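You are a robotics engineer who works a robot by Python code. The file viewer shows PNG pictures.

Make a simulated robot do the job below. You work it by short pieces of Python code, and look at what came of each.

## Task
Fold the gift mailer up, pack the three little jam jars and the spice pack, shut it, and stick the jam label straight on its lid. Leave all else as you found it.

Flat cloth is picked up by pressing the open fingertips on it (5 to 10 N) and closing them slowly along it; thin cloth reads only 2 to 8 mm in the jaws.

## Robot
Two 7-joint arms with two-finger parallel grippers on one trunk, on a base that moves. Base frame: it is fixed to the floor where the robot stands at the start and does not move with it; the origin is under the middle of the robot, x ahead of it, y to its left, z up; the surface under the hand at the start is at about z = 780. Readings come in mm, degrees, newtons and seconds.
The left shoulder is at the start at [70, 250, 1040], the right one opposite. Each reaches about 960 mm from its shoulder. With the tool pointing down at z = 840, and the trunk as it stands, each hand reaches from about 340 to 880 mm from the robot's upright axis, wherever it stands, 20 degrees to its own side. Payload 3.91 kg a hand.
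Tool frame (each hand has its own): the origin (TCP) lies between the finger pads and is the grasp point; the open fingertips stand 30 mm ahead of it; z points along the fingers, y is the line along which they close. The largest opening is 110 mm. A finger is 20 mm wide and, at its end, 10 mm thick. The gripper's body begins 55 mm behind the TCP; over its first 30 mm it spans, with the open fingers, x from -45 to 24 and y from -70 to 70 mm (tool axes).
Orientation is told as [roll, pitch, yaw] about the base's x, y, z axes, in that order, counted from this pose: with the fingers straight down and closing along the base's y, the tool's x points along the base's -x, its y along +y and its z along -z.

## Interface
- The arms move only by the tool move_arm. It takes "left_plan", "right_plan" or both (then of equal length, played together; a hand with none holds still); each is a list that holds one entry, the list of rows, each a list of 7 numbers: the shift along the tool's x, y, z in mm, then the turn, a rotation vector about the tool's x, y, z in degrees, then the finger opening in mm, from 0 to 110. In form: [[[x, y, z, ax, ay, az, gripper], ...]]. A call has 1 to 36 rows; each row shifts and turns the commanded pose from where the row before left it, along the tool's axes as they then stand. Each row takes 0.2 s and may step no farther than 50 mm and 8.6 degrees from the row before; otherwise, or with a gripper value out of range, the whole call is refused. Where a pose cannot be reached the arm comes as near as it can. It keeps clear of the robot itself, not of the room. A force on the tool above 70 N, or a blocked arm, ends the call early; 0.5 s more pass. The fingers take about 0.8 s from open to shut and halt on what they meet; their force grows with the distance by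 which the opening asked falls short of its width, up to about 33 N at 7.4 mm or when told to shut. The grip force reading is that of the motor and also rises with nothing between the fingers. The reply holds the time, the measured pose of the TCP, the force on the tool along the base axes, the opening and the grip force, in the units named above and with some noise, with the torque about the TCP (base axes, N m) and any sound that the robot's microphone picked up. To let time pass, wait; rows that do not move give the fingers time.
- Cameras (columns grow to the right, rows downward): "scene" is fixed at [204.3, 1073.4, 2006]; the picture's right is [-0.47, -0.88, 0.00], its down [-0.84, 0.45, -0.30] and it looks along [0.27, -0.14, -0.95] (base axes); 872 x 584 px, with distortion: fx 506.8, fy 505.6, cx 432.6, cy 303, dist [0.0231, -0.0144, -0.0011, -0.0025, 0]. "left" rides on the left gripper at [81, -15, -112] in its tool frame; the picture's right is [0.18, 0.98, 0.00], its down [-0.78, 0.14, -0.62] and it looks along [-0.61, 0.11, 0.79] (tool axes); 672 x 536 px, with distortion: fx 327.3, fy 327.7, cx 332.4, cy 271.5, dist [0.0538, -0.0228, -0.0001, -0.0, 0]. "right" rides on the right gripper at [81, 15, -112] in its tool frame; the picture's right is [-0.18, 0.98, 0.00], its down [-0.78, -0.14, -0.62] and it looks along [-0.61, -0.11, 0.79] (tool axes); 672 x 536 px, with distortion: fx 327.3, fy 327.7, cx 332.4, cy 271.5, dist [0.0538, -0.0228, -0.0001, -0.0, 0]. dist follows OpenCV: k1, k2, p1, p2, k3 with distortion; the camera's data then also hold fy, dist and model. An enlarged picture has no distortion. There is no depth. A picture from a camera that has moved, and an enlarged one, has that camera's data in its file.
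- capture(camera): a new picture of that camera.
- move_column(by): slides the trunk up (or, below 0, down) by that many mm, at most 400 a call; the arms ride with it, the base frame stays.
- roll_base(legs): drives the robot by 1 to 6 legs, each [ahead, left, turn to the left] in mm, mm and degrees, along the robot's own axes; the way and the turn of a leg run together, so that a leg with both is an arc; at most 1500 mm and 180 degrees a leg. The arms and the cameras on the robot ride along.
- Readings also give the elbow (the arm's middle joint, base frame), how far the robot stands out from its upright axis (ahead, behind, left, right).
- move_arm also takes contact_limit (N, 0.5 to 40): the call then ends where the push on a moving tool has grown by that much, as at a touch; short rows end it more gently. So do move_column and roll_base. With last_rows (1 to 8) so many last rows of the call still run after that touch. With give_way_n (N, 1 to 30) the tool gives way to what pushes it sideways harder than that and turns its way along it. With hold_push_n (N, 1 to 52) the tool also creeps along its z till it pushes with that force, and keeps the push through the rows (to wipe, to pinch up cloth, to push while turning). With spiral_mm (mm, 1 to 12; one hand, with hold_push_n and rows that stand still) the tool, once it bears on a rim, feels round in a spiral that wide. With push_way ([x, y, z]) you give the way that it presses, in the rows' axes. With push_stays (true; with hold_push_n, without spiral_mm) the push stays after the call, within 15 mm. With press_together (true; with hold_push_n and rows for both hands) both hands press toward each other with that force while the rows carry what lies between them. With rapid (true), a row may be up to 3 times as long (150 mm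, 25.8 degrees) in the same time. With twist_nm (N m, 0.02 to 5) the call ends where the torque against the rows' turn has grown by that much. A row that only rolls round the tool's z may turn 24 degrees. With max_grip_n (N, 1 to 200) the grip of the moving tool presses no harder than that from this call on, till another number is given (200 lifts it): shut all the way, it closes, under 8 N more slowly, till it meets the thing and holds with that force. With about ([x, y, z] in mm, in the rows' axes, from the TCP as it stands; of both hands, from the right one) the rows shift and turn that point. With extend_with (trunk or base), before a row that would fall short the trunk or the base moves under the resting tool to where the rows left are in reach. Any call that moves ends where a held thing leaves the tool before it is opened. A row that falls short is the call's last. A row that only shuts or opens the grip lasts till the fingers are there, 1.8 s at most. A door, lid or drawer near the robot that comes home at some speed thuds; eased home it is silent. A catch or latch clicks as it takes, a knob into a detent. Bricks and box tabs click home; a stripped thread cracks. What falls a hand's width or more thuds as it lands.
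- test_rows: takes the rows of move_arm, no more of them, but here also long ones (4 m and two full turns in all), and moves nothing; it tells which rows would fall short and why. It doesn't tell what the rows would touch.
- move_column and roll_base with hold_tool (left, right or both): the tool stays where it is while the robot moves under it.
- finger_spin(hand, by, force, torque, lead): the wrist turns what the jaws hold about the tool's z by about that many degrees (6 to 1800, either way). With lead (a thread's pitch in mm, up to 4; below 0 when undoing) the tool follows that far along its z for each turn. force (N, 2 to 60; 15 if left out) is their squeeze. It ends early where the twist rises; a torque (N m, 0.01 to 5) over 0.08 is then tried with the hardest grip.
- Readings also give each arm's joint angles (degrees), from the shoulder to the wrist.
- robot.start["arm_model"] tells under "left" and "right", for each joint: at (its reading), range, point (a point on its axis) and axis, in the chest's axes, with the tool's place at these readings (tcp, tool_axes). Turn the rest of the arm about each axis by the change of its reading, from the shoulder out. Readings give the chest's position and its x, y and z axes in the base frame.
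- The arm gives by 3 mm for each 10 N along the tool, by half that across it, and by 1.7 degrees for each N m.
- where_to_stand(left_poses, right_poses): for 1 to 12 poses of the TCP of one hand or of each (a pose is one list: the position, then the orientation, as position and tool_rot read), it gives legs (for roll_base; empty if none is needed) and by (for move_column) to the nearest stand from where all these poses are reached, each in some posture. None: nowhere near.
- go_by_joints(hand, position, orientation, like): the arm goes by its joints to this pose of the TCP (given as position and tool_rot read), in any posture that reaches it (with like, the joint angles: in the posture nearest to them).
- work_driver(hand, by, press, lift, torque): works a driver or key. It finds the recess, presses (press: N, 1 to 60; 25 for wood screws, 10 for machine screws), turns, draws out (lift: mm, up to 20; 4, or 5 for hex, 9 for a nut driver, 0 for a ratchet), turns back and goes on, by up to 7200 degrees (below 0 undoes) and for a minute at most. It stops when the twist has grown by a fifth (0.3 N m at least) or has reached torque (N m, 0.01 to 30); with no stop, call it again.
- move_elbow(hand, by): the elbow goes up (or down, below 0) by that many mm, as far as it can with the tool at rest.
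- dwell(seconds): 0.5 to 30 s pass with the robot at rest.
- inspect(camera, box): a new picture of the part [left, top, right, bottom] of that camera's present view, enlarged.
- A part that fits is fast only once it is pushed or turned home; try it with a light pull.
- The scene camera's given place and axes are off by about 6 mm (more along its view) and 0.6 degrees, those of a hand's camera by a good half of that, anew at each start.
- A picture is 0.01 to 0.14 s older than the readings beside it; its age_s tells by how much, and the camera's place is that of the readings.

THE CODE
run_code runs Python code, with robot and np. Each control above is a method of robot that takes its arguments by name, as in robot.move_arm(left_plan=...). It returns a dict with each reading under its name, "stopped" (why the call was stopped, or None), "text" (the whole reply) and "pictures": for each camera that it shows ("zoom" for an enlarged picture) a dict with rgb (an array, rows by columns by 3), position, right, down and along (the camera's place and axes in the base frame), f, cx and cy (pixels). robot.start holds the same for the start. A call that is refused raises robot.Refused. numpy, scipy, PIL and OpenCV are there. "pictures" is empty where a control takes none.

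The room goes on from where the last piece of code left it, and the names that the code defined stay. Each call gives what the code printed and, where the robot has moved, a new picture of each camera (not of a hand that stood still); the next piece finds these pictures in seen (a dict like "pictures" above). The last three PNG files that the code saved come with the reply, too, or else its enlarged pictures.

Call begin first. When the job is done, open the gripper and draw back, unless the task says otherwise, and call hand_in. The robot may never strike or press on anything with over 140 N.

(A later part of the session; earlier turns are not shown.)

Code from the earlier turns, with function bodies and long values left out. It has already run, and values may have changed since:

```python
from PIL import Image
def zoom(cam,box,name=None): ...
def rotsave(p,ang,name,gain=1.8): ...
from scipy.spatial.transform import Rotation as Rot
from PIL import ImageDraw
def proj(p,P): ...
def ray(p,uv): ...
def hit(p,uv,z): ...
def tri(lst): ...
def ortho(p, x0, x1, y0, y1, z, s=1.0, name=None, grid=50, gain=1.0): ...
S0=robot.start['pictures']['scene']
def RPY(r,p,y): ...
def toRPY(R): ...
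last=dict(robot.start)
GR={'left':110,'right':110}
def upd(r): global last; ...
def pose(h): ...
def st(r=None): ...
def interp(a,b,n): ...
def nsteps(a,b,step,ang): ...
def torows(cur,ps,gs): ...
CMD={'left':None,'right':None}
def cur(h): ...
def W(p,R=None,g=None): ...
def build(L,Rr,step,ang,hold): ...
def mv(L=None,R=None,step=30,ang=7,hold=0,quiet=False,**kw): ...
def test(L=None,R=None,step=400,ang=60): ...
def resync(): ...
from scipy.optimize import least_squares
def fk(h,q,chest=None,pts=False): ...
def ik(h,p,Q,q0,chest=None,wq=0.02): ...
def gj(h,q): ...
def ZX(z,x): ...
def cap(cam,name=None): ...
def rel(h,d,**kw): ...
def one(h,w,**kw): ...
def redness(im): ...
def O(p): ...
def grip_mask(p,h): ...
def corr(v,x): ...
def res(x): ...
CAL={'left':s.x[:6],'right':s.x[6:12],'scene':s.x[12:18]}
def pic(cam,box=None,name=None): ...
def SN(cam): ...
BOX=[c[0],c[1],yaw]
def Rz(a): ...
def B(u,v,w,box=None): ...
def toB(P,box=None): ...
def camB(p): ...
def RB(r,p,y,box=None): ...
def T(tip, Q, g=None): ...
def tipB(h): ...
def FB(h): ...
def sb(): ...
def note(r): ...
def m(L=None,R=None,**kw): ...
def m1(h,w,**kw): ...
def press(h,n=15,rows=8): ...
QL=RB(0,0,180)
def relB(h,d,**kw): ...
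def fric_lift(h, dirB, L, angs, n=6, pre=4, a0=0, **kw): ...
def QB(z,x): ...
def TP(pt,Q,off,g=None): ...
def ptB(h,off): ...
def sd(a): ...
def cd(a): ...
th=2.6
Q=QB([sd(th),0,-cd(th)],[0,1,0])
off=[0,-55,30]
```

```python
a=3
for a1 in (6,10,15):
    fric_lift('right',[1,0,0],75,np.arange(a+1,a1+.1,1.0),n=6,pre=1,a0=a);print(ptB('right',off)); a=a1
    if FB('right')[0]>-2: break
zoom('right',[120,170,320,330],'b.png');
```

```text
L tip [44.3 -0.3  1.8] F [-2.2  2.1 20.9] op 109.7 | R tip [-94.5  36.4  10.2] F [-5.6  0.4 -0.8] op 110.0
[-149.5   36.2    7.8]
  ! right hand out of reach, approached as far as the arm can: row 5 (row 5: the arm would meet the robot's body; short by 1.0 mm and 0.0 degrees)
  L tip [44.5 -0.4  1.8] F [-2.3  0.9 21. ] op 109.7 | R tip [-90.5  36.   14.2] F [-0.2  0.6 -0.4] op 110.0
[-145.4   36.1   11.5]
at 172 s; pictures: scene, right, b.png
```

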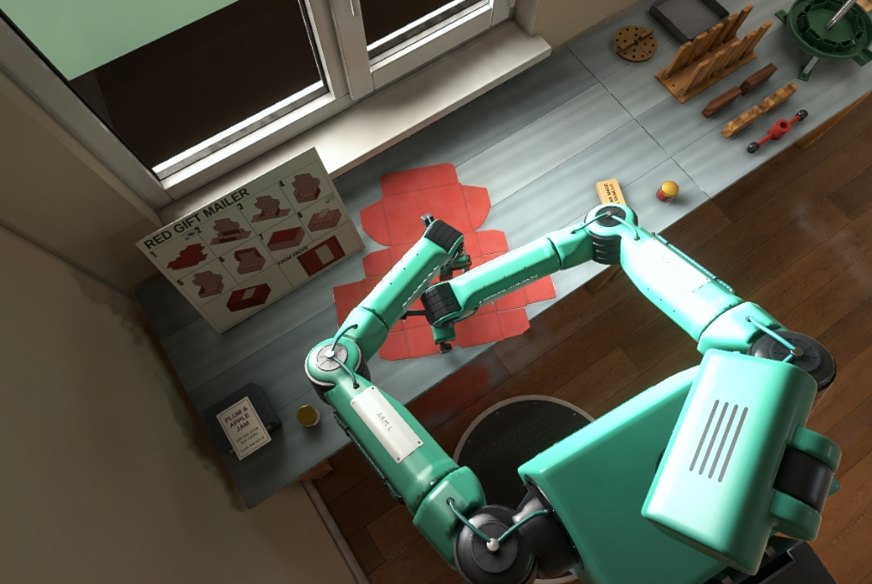

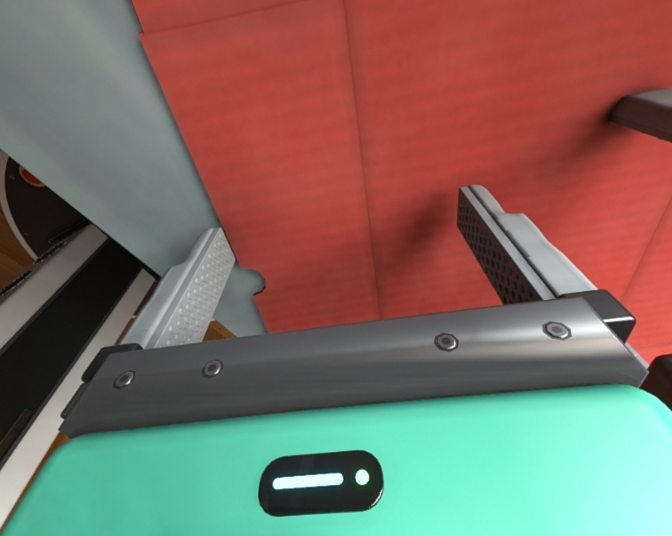

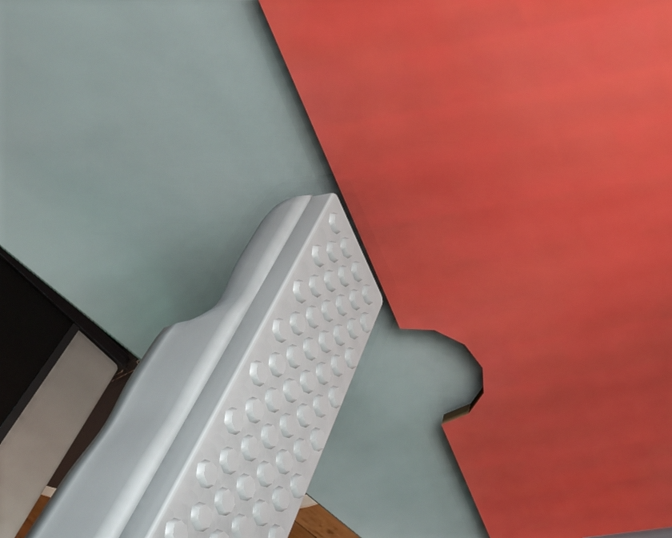

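```python
def rect(u0,u1,v0,v1): return [(u0,v0),(u0,v1),(u1,v1),(u1,v0)]
PAN={'floor':(None,None,None,rect(-77,77,-122,122)),
 'F':('floor',(-77,0),(-1,0),[(-77,-119),(-77,119),(-153,119),(-153,11),(-143,0),(-153,-11),(-153,-119)]),
 'K':('floor',(77,0),(1,0),rect(77,152.5,-119,119)),
 'lid':('K',(152.5,0),(1,0),rect(152.5,303,-111,111)),
 'tuck':('lid',(303,0),(1,0),[(303,-106),(303,106),(355,106),(368,100),(373,86),(373,-86),(368,-100),(355,-106)])}
for nm,sg in (('l',1),('r',-1)):
    mir=lambda P:[(u,sg*v) for u,v in P]
    PAN['eF'+nm]=('F',(0,sg*119),(0,sg),mir([(-81,119),(-81,189),(-84,192),(-135,192),(-148,167),(-151,119)]))
    PAN['eK'+nm]=('K',(0,sg*119),(0,sg),mir([(80,119),(80,189),(84,192),(134,192),(147,167),(150,119)]))
    PAN['S'+nm]=('floor',(0,sg*122),(0,sg),mir(rect(-78.5,78.5,122,198)))
    PAN['T'+nm]=('S'+nm,(0,sg*198),(0,sg),mir(rect(-74,74,198,205)))
    PAN['I'+nm]=('T'+nm,(0,sg*205),(0,sg),mir([(-73.5,205),(-71,279),(-56,279),(-54,282),(-28,282),(-26,279),(26,279),(28,282),(54,282),(56,279),(71,279),(73.5,205)]))
    PAN['d'+nm]=('lid',(0,sg*111),(0,sg),mir([(155,111),(162,134),(178,152),(198,167),(218,177.5),(273,177.5),(296,111)]))
ANG={k:0. for k in PAN}
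def ptf(k,ang):
    par,h,d,_=PAN[k]
    if par is None: return np.eye(3),np.zeros(3)
    Rp,tp=ptf(par,ang); ax=np.cross([d[0],d[1],0],[0,0,1.]); c=np.array([h[0],h[1],1.5])
    R=Rot.from_rotvec(ax*np.radians(ang.get(k,0))).as_matrix()
    return Rp@R, Rp@(c-R@c)+tp
def MP(k,uv,ang=None,w=3.0):
    R,t=ptf(k,ANG if ang is None else ang); return R@np.array([uv[0],uv[1],w])+t
SLOTS=[(41,115.5),(-41,115.5),(41,-115.5),(-41,-115.5)]
def overlay(p,name=None,ang=None,box=None,sc=1,only=None,gain=1.0):
    im=Image.fromarray(np.clip(p['rgb']*float(gain),0,255).astype(np.uint8)); im=im.resize((im.width*sc,im.height*sc),Image.BICUBIC); d=ImageDraw.Draw(im)
    def poly(k,pl,col):
        P=np.array([B(*MP(k,q,ang),box=box) for q in pl+pl[:1]])
        for a,b in zip(P[:-1],P[1:]):
            S=a+(b-a)*np.linspace(0,1,12)[:,None]; dd=S-p['position']
            ok=(dd@p['along'])>0.55*np.linalg.norm(dd,axis=1)
            if ok.sum()>1: d.line([tuple(x) for x in (proj(p,S[ok])+.5)*sc-.5],fill=col)
    for k,v in PAN.items():
        if only is None or k in only: poly(k,v[3],(0,255,255))
    for u,v in SLOTS: poly('floor',rect(u-15.5,u+15.5,v-2.5,v+2.5),(255,255,0))
    if name: im.save(name)
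    return im
def fit(obs,free,fitbox=True,apply=True):
    global BOX
    def unpack(x):
        a=dict(ANG); a.update(zip(free,x[3:])); return (list(x[:3]) if fitbox else BOX),a
    def f(x):
        b,a=unpack(x); o=[]
        for p,k,uv,px in obs:
            P=B(*MP(k,uv,a),box=b); o+=list(np.cross(P-p['position'],ray(p,px)))
        return np.r_[o,0.003*(x-x0)]
    x0=np.r_[BOX,[ANG[k] for k in free]]
    s=least_squares(f,x0); b,a=unpack(s.x)
    print('box',np.array(b),{k:round(float(a[k]),1) for k in free},'res',np.linalg.norm(s.fun[:3*len(obs)].reshape(-1,3),axis=1))
    if apply: BOX=list(b);ANG.update(a)
m(R=[TP([-175,35,25],Q,off)],hold=1)
pr=pic('right'); pl=pic('left')
overlay(pr,'a.png',sc=2);overlay(pl,'b.png',sc=2);
```

```text
L tip [44.6 -0.4  1.8] F [-3.5  3.1 20.9] op 109.7 | R tip [-121.3   33.3   28.6] F [-0.7 -0.2 -0.1] op 110.0
at 173 s; pictures: scene, right, a.png, b.png
```

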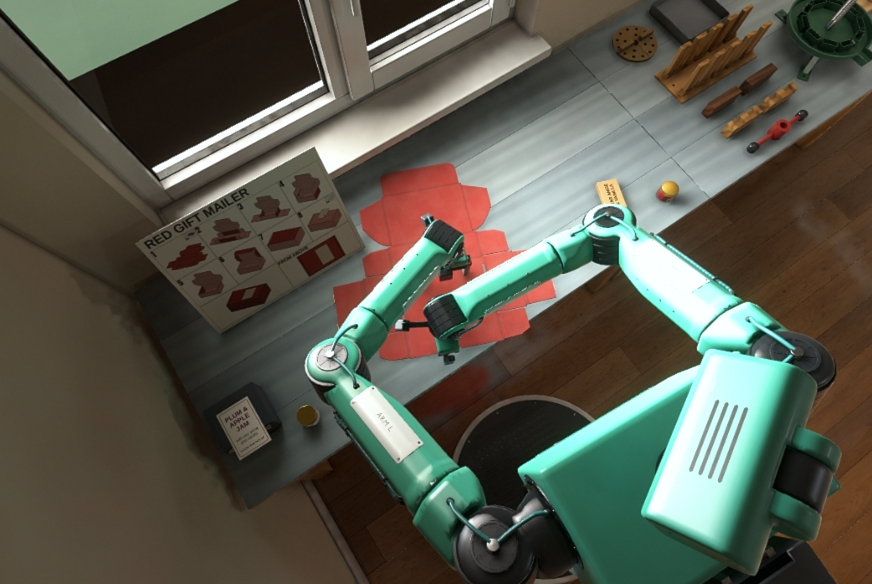

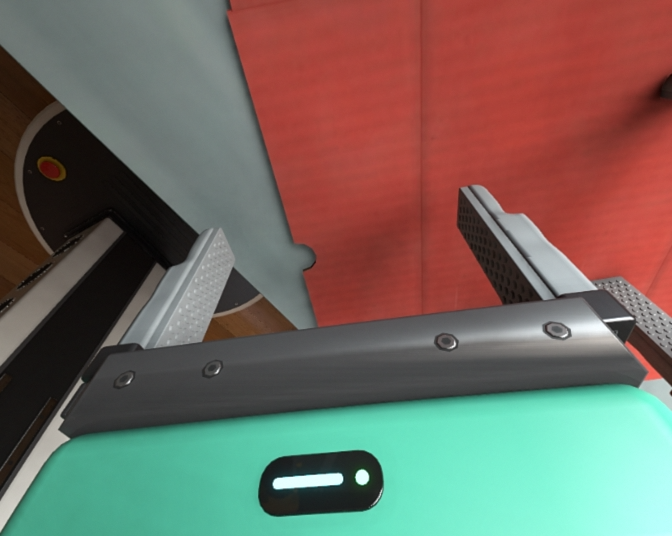

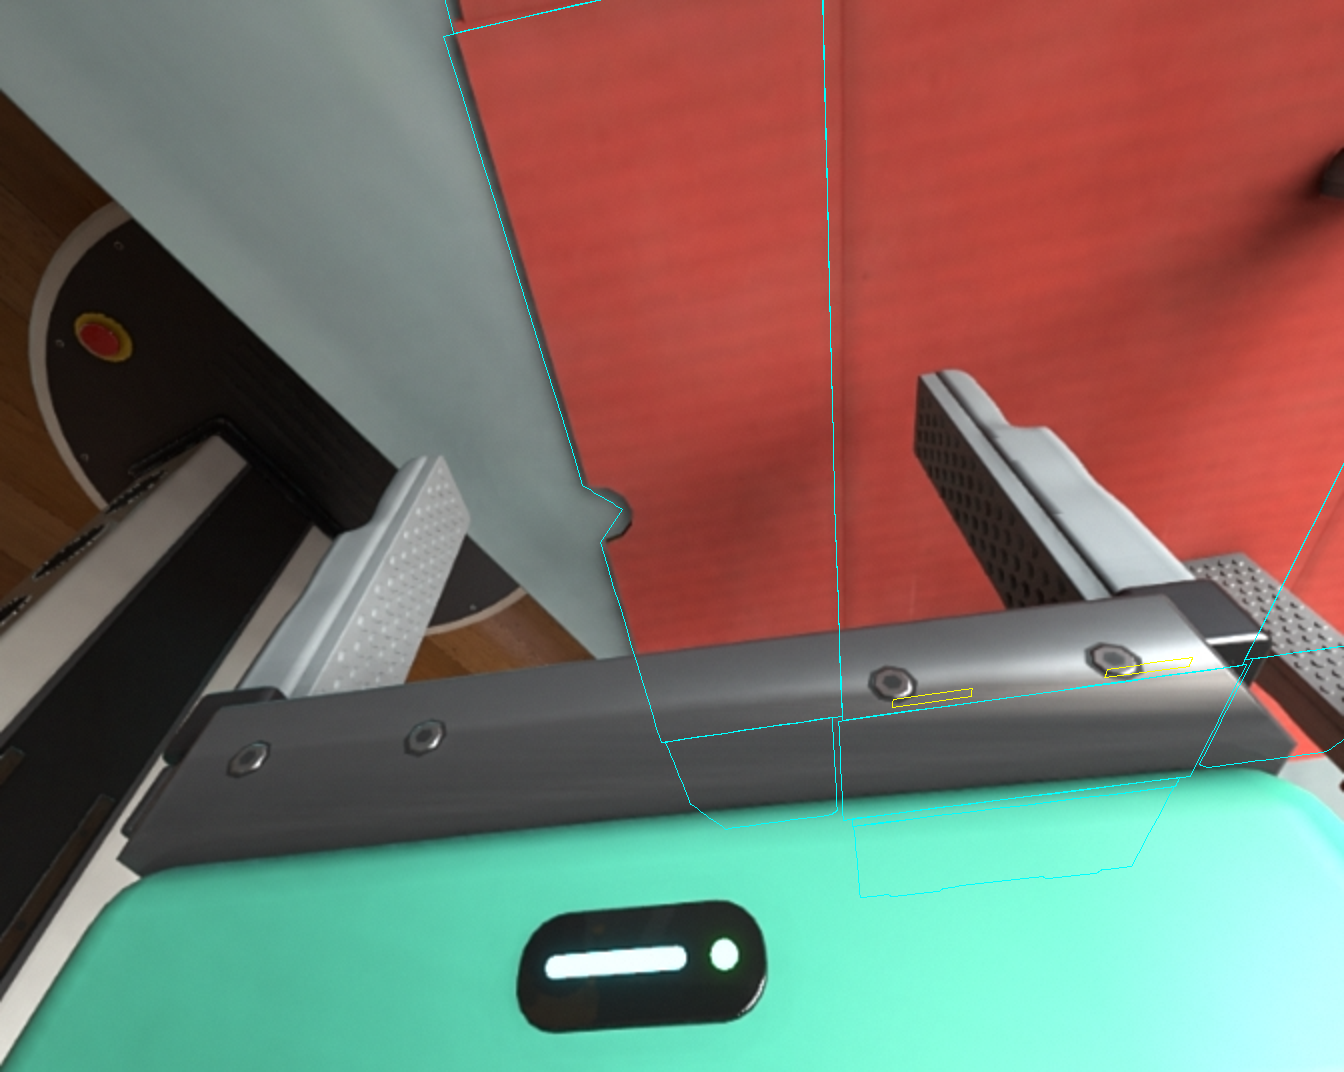

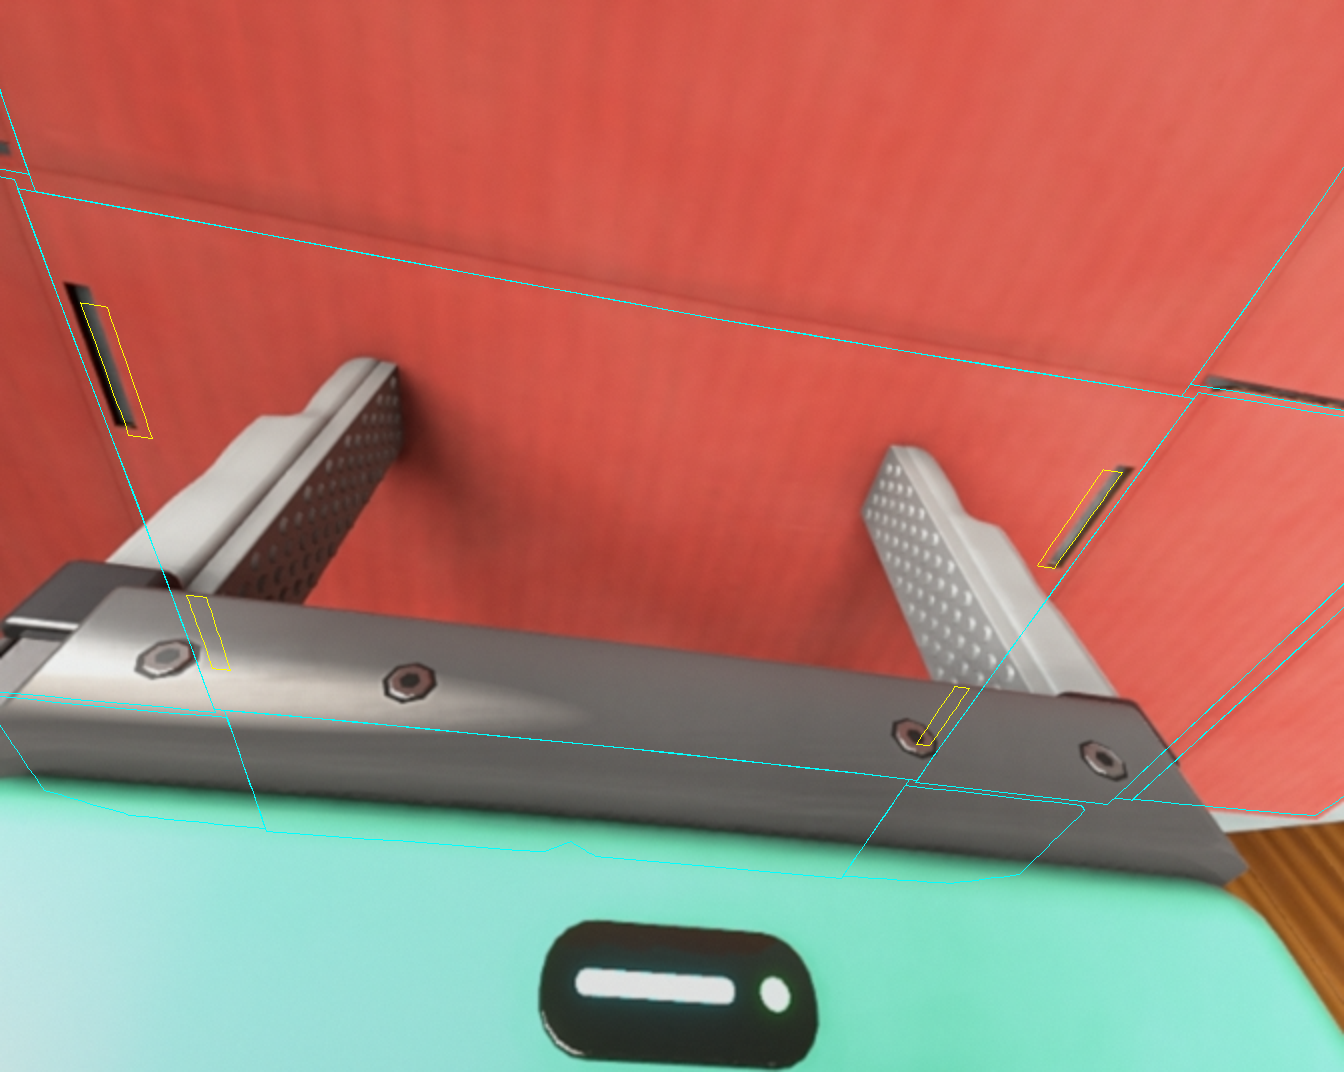

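```python
BOX[:2]=list(B(3.5,0,0)[:2])
th=6
Q=QB([sd(th),0,-cd(th)],[0,1,0]); off=[0,-30,30]
m(R=[TP([-161,35,15],Q,off,60)],hold=3)
m(R=[TP([-161,35,5],Q,off)],hold=1)
m(R=[TP([-161,35,-4],Q,off)],step=1,contact_limit=4);print(ptB('right',off),last['right_moment'])
relB('right',[14,0,0],step=1,contact_limit=3);print(ptB('right',off))
zoom('right',[180,170,380,330],'a.png');
fric_lift('right',[1,0,0],75,np.arange(2,21,2.0),n=6,pre=3);print(ptB('right',off))
zoom('right',[180,170,380,330],'b.png');
```

```text
L tip [41.1 -0.4  1.8] F [-2.4  2.1 19.6] op 109.7 | R tip [-131.7   34.9   19.4] F [-0.   1.1  0. ] op 60.4
  L tip [41.1 -0.4  1.8] F [-2.1  2.2 20.7] op 109.7 | R tip [-130.1   34.1    9.9] F [0.1 0.4 0.5] op 60.4
  ! stopped in row 8 (right hand): the force on the tool changed by as much as was asked; the commanded pose now lies on the row's line, as far along as the tool got
  L tip [41.1 -0.4  1.8] F [-2.   3.2 21.4] op 109.7 | R tip [-132.9   33.8    3.3] F [-0.3  0.2  1.4] op 60.5
[-162.7   34.     0.2] [0.02, 0.04, 0.01]
  ! stopped in row 12 (right hand): the force on the tool changed by as much as was asked; the commanded pose now lies on the row's line, as far along as the tool got
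  L tip [41.1 -0.4  1.8] F [-2.9  3.  23.2] op 109.7 | R tip [-122.3   32.8    2.4] F [-0.3  0.6  1.1] op 60.3
[-152.2   32.8   -0.7]
  L tip [41.1 -0.4  1.8] F [-2.3  2.1 21.1] op 109.7 | R tip [-103.9   33.9   28.9] F [ 0.7 -0.2  0.2] op 60.3
[-133.8   34.    25.8]
at 182 s; pictures: scene, right, a.png, b.png
```

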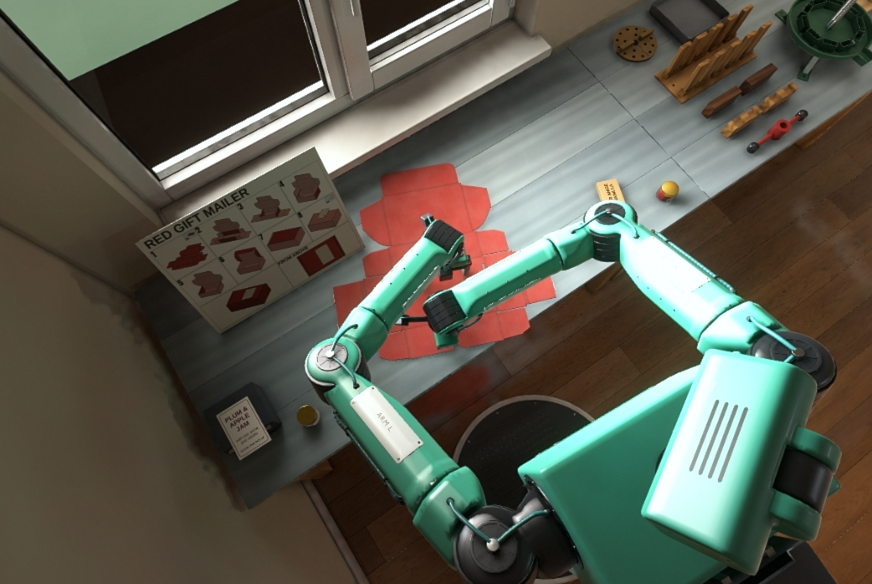

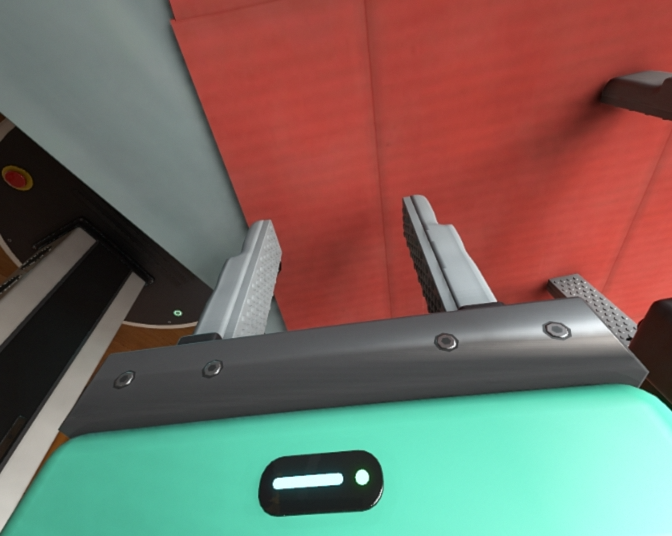

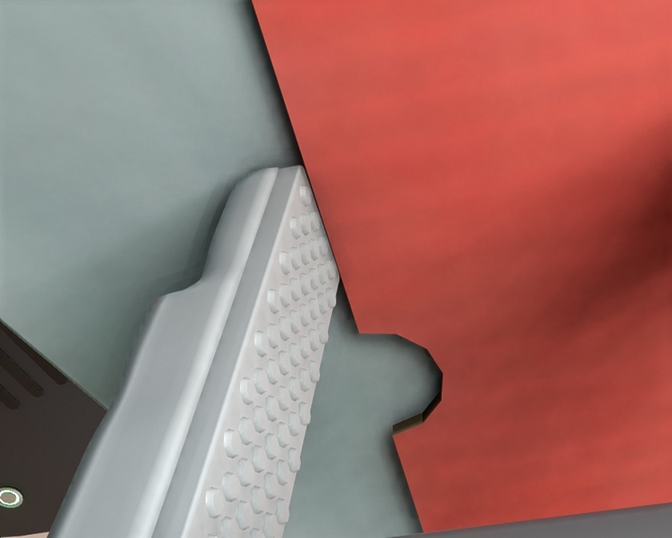

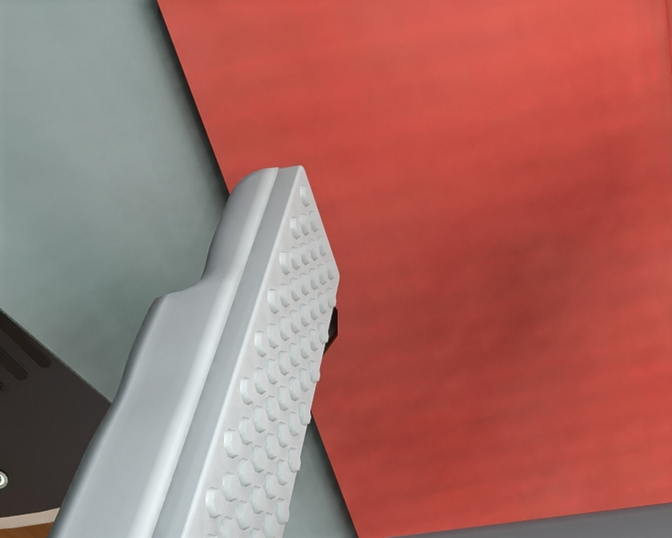

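```python
m(R=[TP([-150,35,80],Q,off),TP([-200,-220,150],Q,off)])
def drag(h,dB,dyaw=0,n=8,step=4,ang=2):
    p,Q=pose(h); tgt=(p+Rz(BOX[2])@np.array(dB,float),Rz(dyaw)@Q)
    k=nsteps((p,Q),tgt,step,ang); ps=[(p,Q)]*3+interp((p,Q),tgt,k)
    rows=torows((p,Q),ps,[GR[h]]*len(ps))
    for i in range(0,len(rows),36):
        r=upd(robot.move_arm(**{h+'_plan':[rows[i:i+36]]},hold_push_n=n,push_stays=True)); CMD[h]=None; note(r)
    sb()
drag('left',[-70,0,0],n=7)
ps_=pic('scene',[320,150,570,400]); overlay(ps_,'a.png');
```

```text
! right hand out of reach, approached as far as the arm can: row 1 (row 1: the arm would meet the other arm; short by 4.0 mm and 0.0 degrees)
  L tip [41.1 -0.4  1.8] F [-2.   2.  20.8] op 109.7 | R tip [-111.8   33.4   53.2] F [-0.2 -0.4 -0.7] op 60.3
  ! left hand out of reach, approached as far as the arm can: row 20 (row 20: the arm would meet the robot's body; short by 3.0 mm and 0.0 degrees) | the left forearm leant on something, up to 59 N | hardest press of base, trunk or arm so far: 53 N
  L tip [-18.8   1.3   2. ] F [1.2 0.1 0.5] op 110.1 | R tip [-119.6   34.4   50.2] F [-1.8  2.9 -4.9] op 60.3
at 188 s; hardest press of base, trunk or arm so far: 53 N; pictures: scene, right, left, a.png
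```

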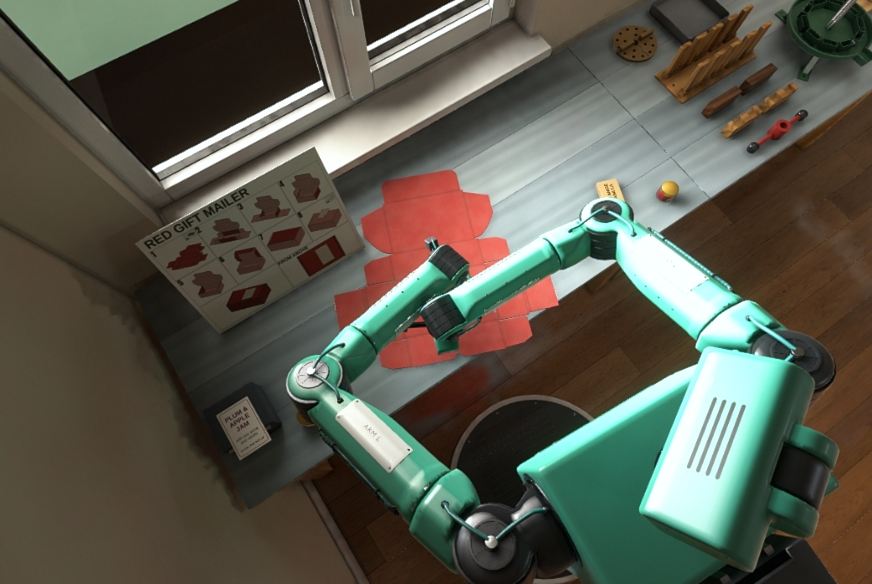

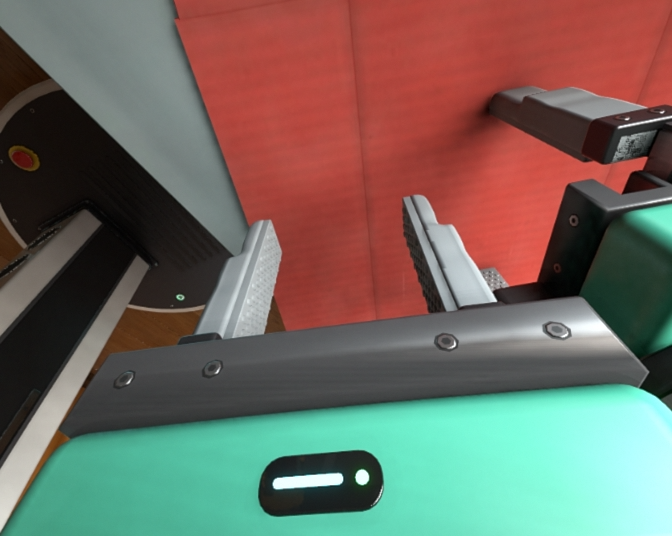

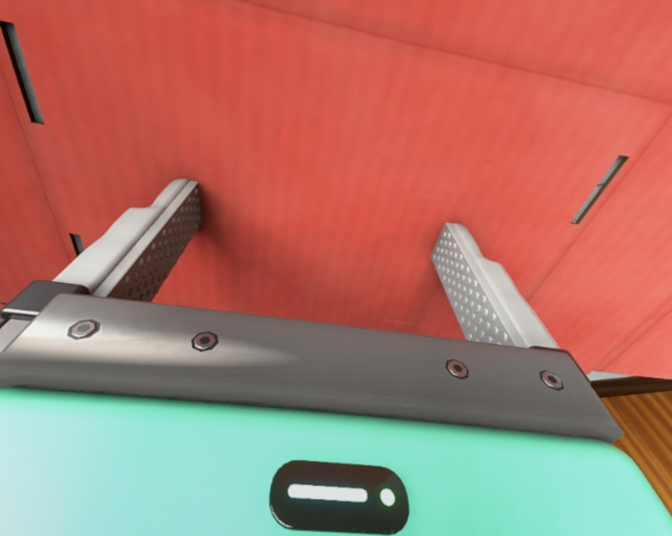

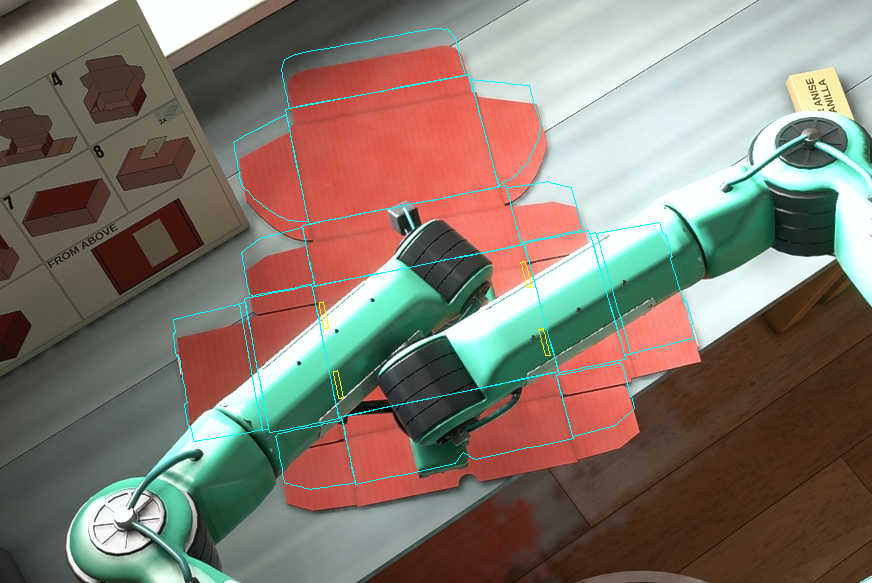

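```python
class Halt(Exception): pass
def note(r,strict=True):
    extra=[l for l in r['text'].split('\n') if not l.startswith(('t:','left_','right_','trunk travel','robot x','stands out','chest ','left joints allow','right joints allow','hardest press'))]
    txt=' | '.join(extra)
    if 'changed by as much as was asked' in txt: txt=txt.split(': the force')[0]+' [touch]'+(' LEANT' if 'leant' in txt else '')
    if txt: print('  !',txt[:500])
    if strict and any(k in txt for k in ('out of reach','leant','LEANT','blocked','above 70','short by')):
        sb(); raise Halt(txt[:200])
def mv(L=None,R=None,step=30,ang=7,hold=0,quiet=False,**kw):
    ps,gs=build(L,R,step,ang,hold)
    N=len(next(iter(ps.values())))
    i=0
    while i<N:
        j=min(N,i+36)
        plans={h+'_plan':[torows(cur(h),ps[h][i:j],gs[h][i:j])] for h in ps}
        r=upd(robot.move_arm(**plans,**kw))
        short='out of reach' in r['text']
        for h in ps:
            GR[h]=gs[h][j-1]
            CMD[h]=ps[h][j-1]
            if short or r['stopped'] or 'hold_push_n' in kw or 'give_way_n' in kw or np.linalg.norm(pose(h)[0]-CMD[h][0])>15: CMD[h]=None
        if r['stopped'] or short or 'leant' in r['text']: break
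        i=j
    if not quiet: st(r)
    return r
resync()
try: relB('right',[-30,-10,0],step=10)
except Halt as e: print('halt')
print(last['text'][-400:])
```

```text
! the right wrist leant on something, up to 41 N
  L tip [-22.8   0.1   2.4] F [2.8 1.4 6.5] op 110.1 | R tip [-139.7   24.    51.5] F [ 0.4  0.  -1.1] op 60.3
halt
allow a turn about the tool's z of: [0.0, -200.0]
the right wrist leant on something, up to 41 N
trunk travel left (down, up): [-675.0, 265.0]
robot x, y, heading: [-4.6, 800.5, 0.5]
stands out: [656.0, 290.0, 454.0, 320.0]
chest position: [0.8, 799.3, 1240.1]
chest axes: [[0.9999, 0.0122, -0.0039], [-0.0122, 0.9999, -0.0005], [0.0039, 0.0006, 1.0]]
hardest press of base, trunk or arm so far: 53 N
at 189 s; hardest press of base, trunk or arm so far: 53 N; pictures: scene, right, left
```

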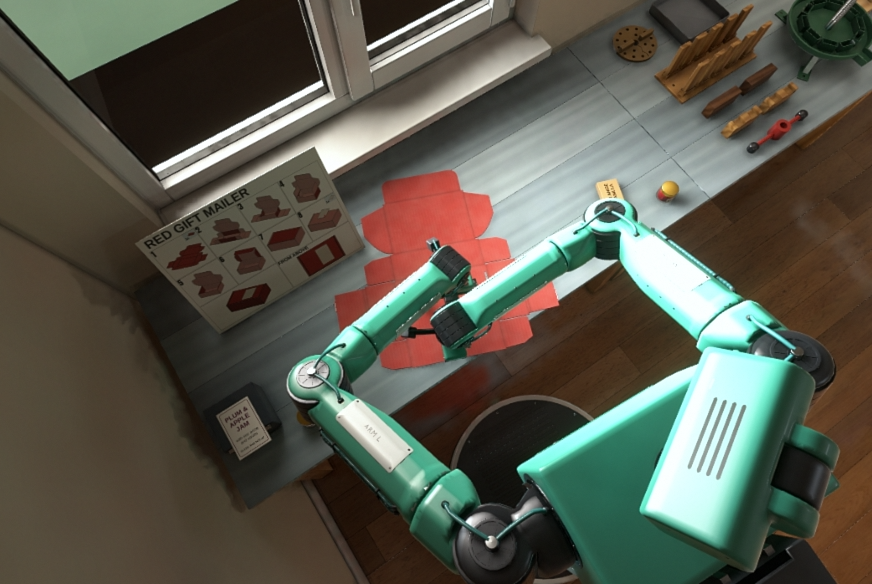

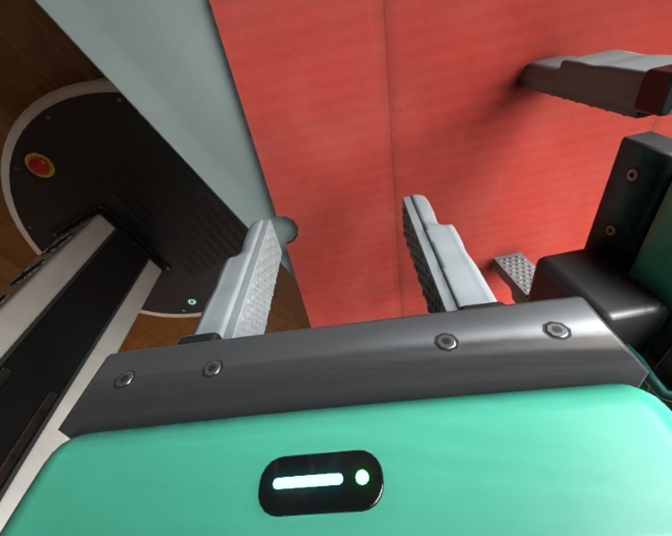

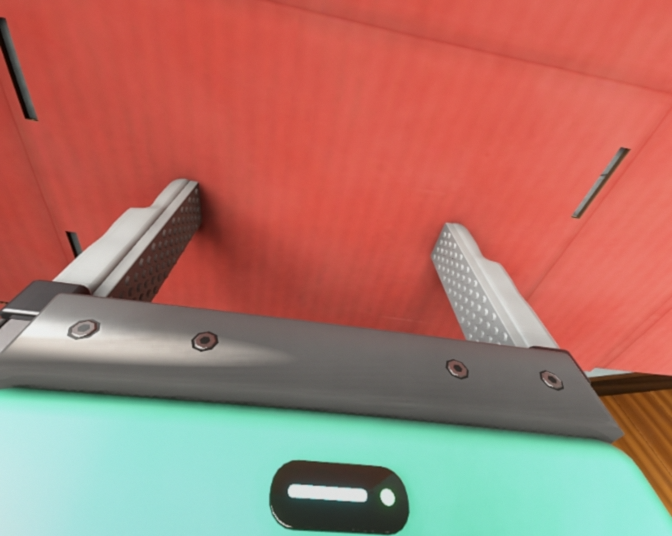

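```python
relB('right',[-40,-50,10],step=15)
m(R=[T([-150,-230,200],RB(0,0,-45))])
relB('left',[0,0,40],step=10)
m(L=[T([20,230,260],RB(0,0,90))])
ps_=pic('scene',[320,150,570,400]); overlay(ps_,'a.png');
```

```text
L tip [-23.3  -0.    2.4] F [1.4 0.6 7.2] op 110.1 | R tip [-181.9  -26.    61.9] F [ 0.  -0.5 -0.8] op 60.3
  L tip [-23.   -2.5   1.9] F [-0.1  0.5  7.3] op 110.1 | R tip [-147.5 -232.6  195.8] F [ 0.2 -0.2  0.1] op 60.3
  L tip [-22.9  -2.4  40.1] F [-0.7 -0.6 -0.3] op 110.1 | R tip [-147.9 -233.6  194.6] F [-0.1  1.2  0.8] op 60.3
  L tip [ 18.9 231.7 258.6] F [ 0.2 -0.2  0.1] op 110.1 | R tip [-147.6 -232.3  194. ] F [-1.  -0.3  0.7] op 60.3
at 198 s; hardest press of base, trunk or arm so far: 53 N; pictures: scene, right, left, a.png
```

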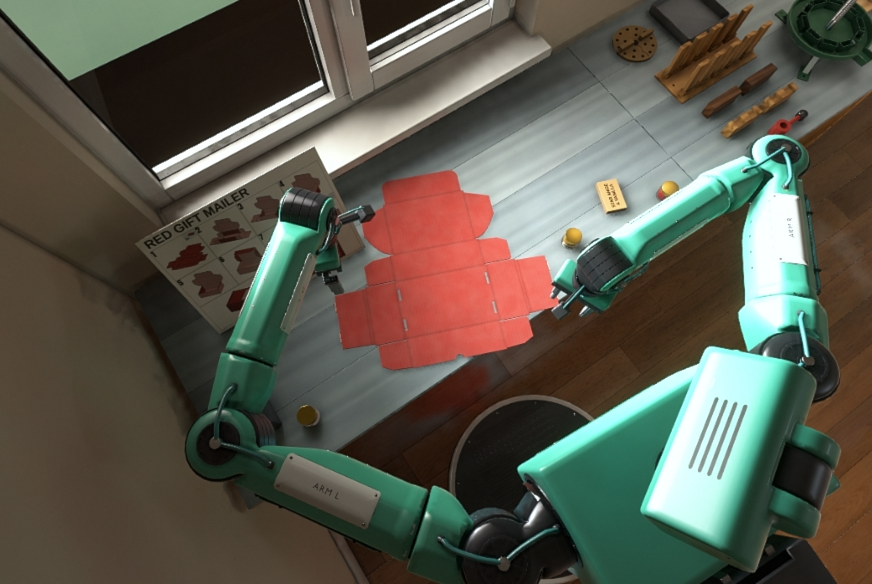

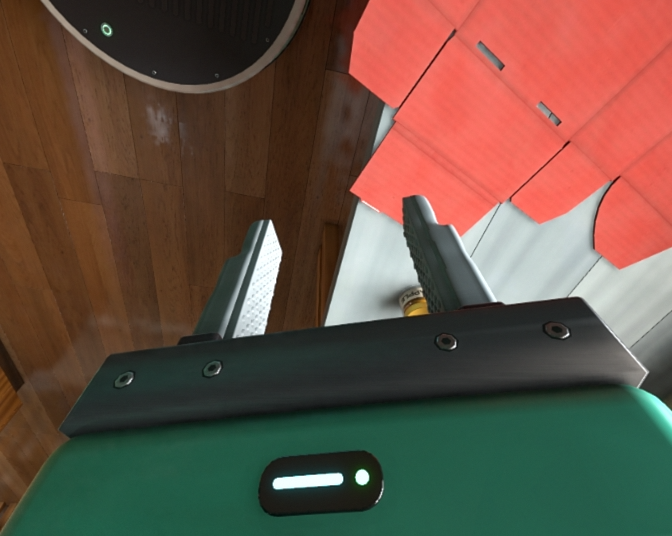

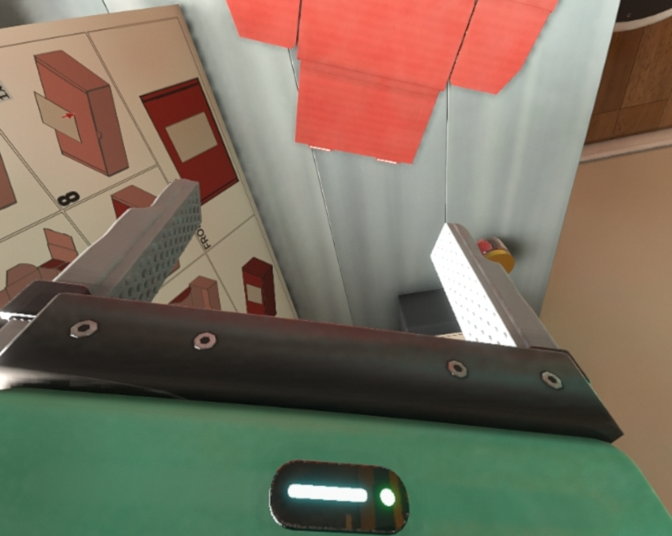

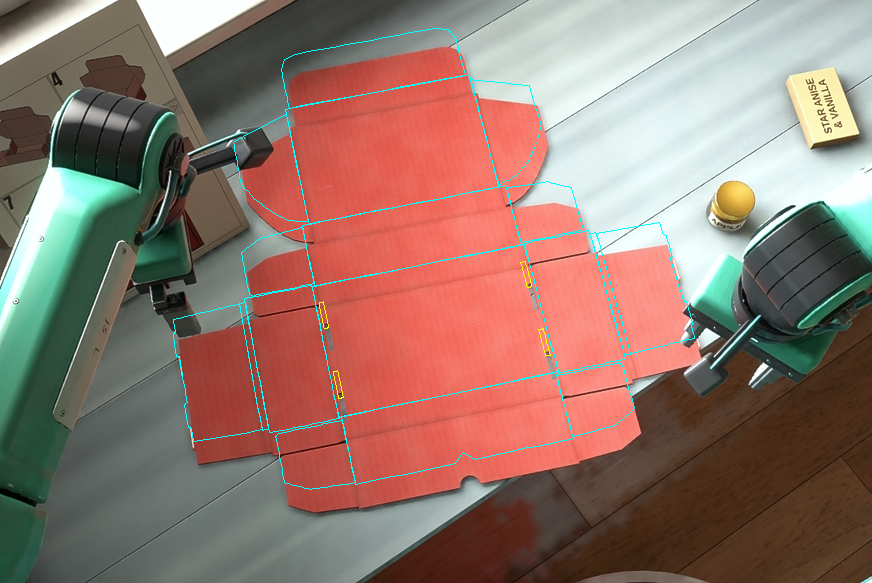

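```python
fit([(ps_,'Il',(-71,279),(198,464)),(ps_,'Ir',(71,-279),(669,246)),(ps_,'eFl',(-135,192),(288,507)),(ps_,'eFr',(-135,-192),(641,434)),(ps_,'dr',(273,-177.5),(537,104))],[])
S0c=corr(S0,CAL['scene'])
ortho(S0c,280,520,450,1250,781,1.5,'a.png',20)
ortho(camB(SN('right')),-220,0,-300,-40,3,4,'b.png',20)
for uv in [(315,147),(364,245),(220,333)]: print(hit(S0c,uv,781))
pl=SN('left'); print(hit(pl,(180,5),781))
```

```text
box [540.9 850.8 -16.4] {} res [0.5 1.9 1.3 0.5 2.6]
[1118.5  958.3  781. ]
[782.  969.1 781. ]
[ 733.8 1389.6  781. ]
[772.9 966.1 781. ]
at 198 s; hardest press of base, trunk or arm so far: 53 N; pictures: a.png, b.png
```

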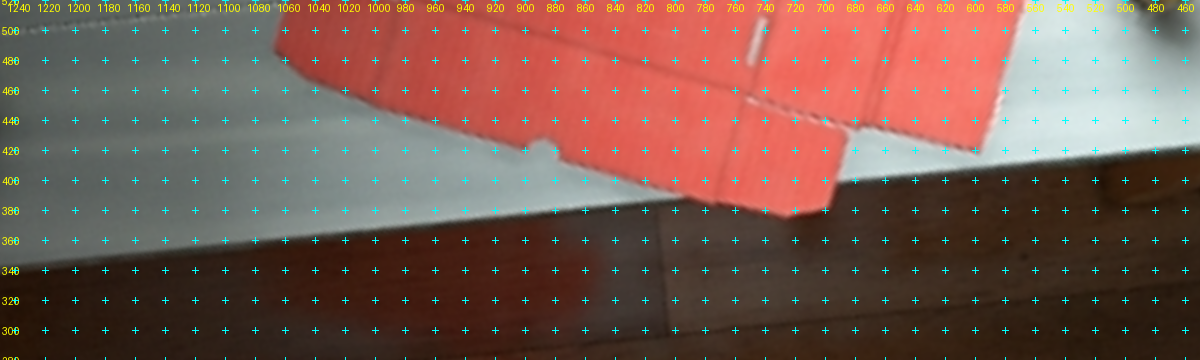

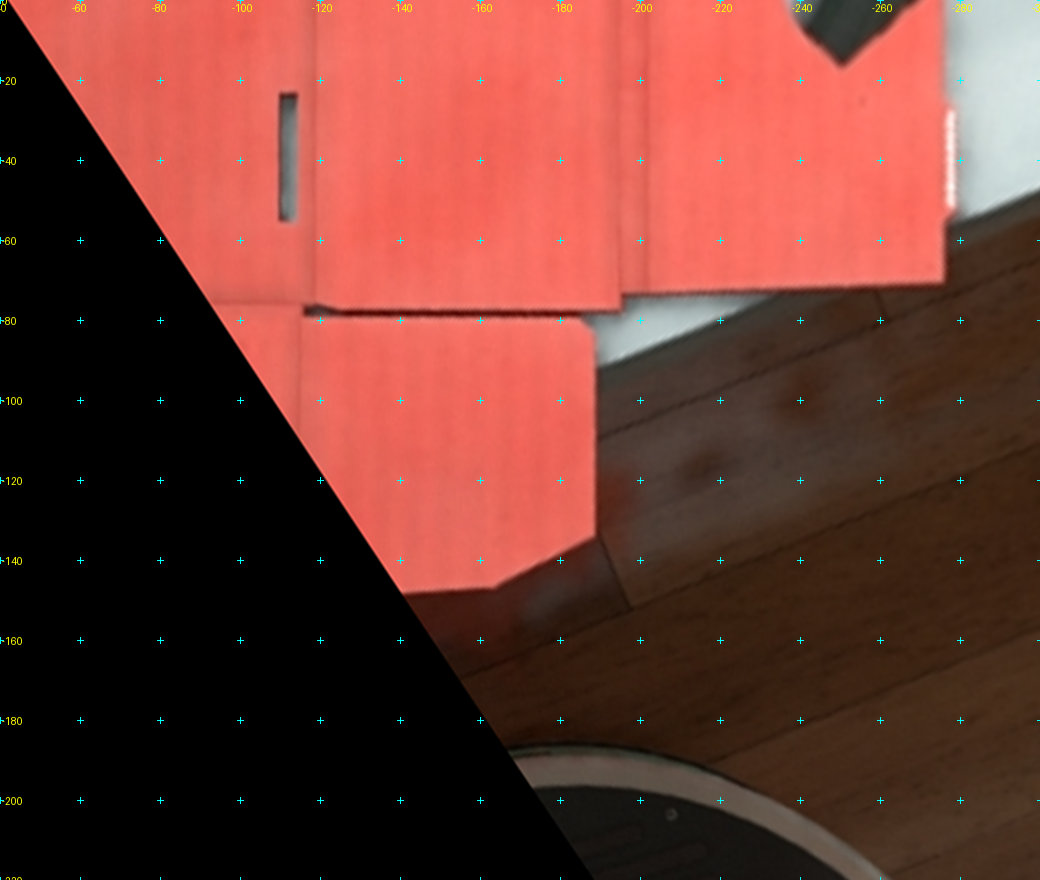

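```python
BOX[:2]=list(B(1,1.5,0)[:2])
def xedge(y): return 423-0.105*(y-460)
def check(L=None,R=None,verbose=True):
    for step,ang in ((40,12),(80,20),(200,45),(600,120)):
        ps,gs=build(L,R,step,ang,0)
        if len(next(iter(ps.values())))<=36: break
    else:
        ps={h:[v[int(round(i))] for i in np.linspace(0,len(v)-1,36)] for h,v in ps.items()}; gs={h:[g[-1]]*36 for h,g in gs.items()}
    r=robot.test_rows(**{h+'_plan':[torows(cur(h),ps[h],gs[h])] for h in ps})
    ok='every row is in reach' in r['text']
    if not ok and verbose: print('TEST(%d rows):'%len(next(iter(ps.values()))),r['text'][:500])
    return ok
def m(L=None,R=None,chk=True,say=True,**kw):
    if chk and not check(L,R): raise Halt('test')
    r=mv(L=L,R=R,quiet=True,**kw); note(r)
    if say: sb()
    return r
def base(legs,**kw):
    r=upd(robot.roll_base(legs=legs,**kw)); resync(); note(r); print(last['robot x, y, heading'],last['stands out'],r['stopped'])
def J(): print('L',last['left_joint angles'],last['left_elbow'],'\nR',last['right_joint angles'],last['right_elbow'],'chest',last['chest position'])
base([[-90,0,0]])
QH=QB([1,0,0],[0,1,0])
QM=QB([1,0,-1],[0,1,0])
path=[T([-200,-150,150],QM,36),T([-190,-100,60],QH),T([-175,-100,1.5],QH),T([-138,-100,1.5],QH),T([-180,-100,1.5],QH)]
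print(check(R=path)); J()
```

```text
[-91.0, 795.2, 0.4] [728.0, 290.0, 580.0, 584.0] None
TEST(15 rows): right hand would fall short: row 9, 10, 11, 12, 13, 14, 15 (row 9: joint 2, 6 at its end (1 is at the shoulder); short by 19.0 mm and 8.0 degrees; another posture of the arm reaches the last pose; with extend_with the robot looks for a place from which the rows are in reach)
False
L [91.1, 42.5, -88.6, 87.7, -89.1, 92.1, -61.2] [278.7, 1305.0, 1248.4] 
R [80.3, 44.3, -88.9, 139.0, -99.8, 90.4, -22.6] [277.6, 285.4, 1191.3] chest [-89.0, 796.5, 1241.0]
at 199 s; hardest press of base, trunk or arm so far: 53 N; pictures: scene, right, left
```

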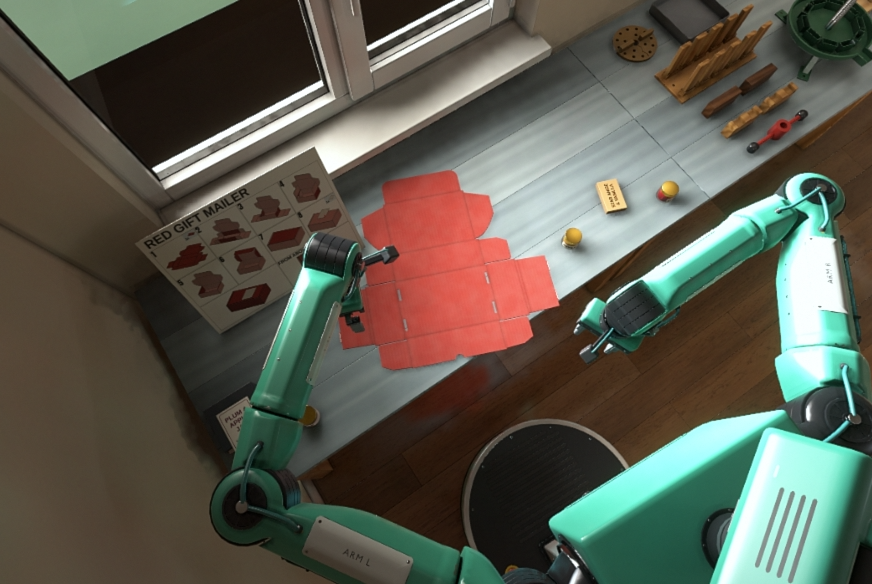

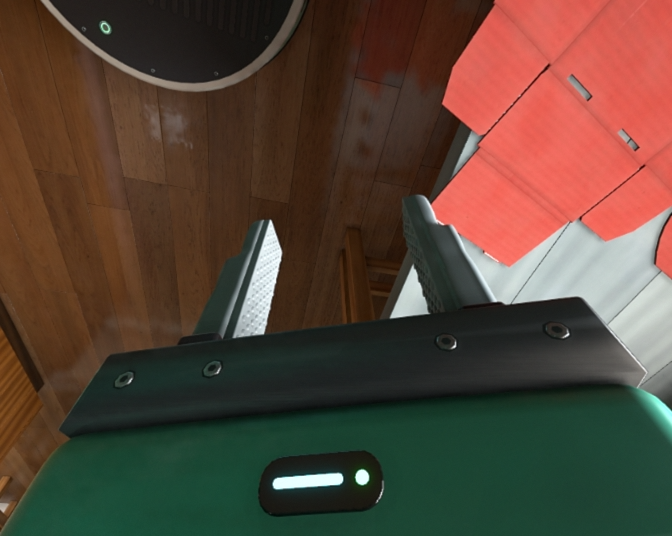

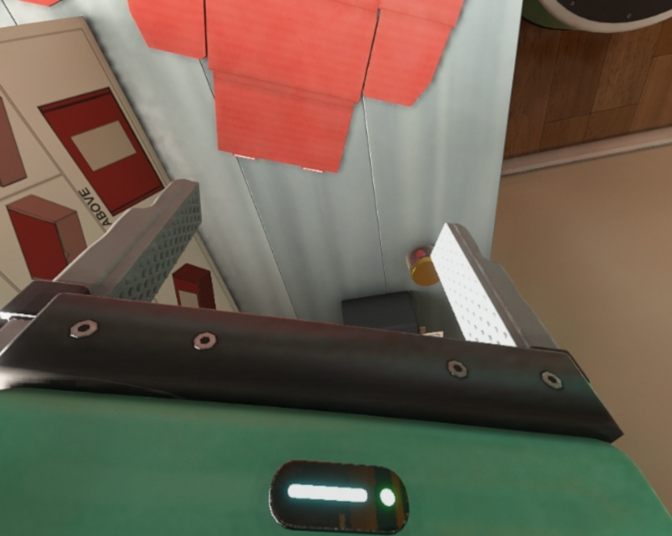

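```python
def rotB(axis,ang): return Rot.from_rotvec(Rz(BOX[2])@np.array(axis,float)*np.radians(ang)).as_matrix()
def about(w,c,axis,ang,g=None):
    # turn pose w about the line through box point c along box axis
    R=rotB(axis,ang); C=B(*c); return W(C+R@(w[0]-C),R@w[1],g)
for psi in (22,35,50):
    QH=QB([cd(psi),sd(psi),0],[-sd(psi),cd(psi),0]); z=np.array([cd(psi),sd(psi),0])
    QM=QB([cd(psi),sd(psi),-1],[-sd(psi),cd(psi),0])
    g0=np.array([-135,-95,1.5])
    w0=T(g0,QH)
    path=[T(g0-60*z+[0,0,150],QM,36),T(g0-50*z+[0,0,60],QH),T(g0-40*z,QH),w0]+[about(w0,[77,0,1.5],[0,1,0],a) for a in (20,40,65)]
    print(psi,check(R=path))
    path=path[:4]+[about(w0,[-77,0,1.5],[0,1,0],a) for a in (30,60,90,120)]
    print(psi,check(R=path))
```

```text
TEST(21 rows): right hand would fall short: row 8, 9, 10, 11, 12, 13, 14, 15 (row 8: joint 3, 5, 6 at its end (1 is at the shoulder); short by 17.0 mm and 7.0 degrees; another posture of the arm reaches the last pose; with extend_with the robot looks for a place from which the rows are in reach)
22 False
TEST(24 rows): right hand would fall short: row 8, 9, 10, 11, 12, 13, 14, 15, 16 (row 8: joint 3, 5, 6 at its end (1 is at the shoulder); short by 17.0 mm and 7.0 degrees; another posture of the arm reaches the last pose; with extend_with the robot looks for a place from which the rows are in reach)
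22 False
TEST(20 rows): right hand would fall short: row 5, 6, 7, 8, 9, 10, 11, 12, 13, 14, 15, 16, 17, 18, 19 (row 5: joint 3, 5 at its end (1 is at the shoulder); short by 4.0 mm and 2.0 degrees; another posture of the arm reaches the last pose; with extend_with the robot looks for a place from which the rows are in reach)
35 False
TEST(23 rows): right hand would fall short: row 5, 6, 7, 8, 9, 10, 11, 12, 13, 14, 15, 16, 17, 18, 19 (row 5: joint 3, 5 at its end (1 is at the shoulder); short by 4.0 mm and 2.0 degrees; another posture of the arm reaches the last pose; with extend_with the robot looks for a place from which the rows are in reach)
35 False
TEST(20 rows): right hand would fall short: row 5, 6, 7, 8, 9, 10, 11, 12, 13, 14, 15, 16, 17 (row 5: joint 5 at its end (1 is at the shoulder); short by 29.0 mm and 12.0 degrees; another posture of the arm reaches the last pose; with extend_with the robot looks for a place from which the rows are in reach)
50 False
TEST(23 rows): right hand would fall short: row 5, 6, 7, 8, 9, 10, 11, 12, 13, 14, 15, 16, 17 (row 5: joint 5 at its end (1 is at the shoulder); short by 29.0 mm and 12.0 degrees; another posture of the arm reaches the last pose; with extend_with the robot looks for a place from which the rows are in reach)
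50 False
at 199 s; hardest press of base, trunk or arm so far: 53 N; pictures: scene
```

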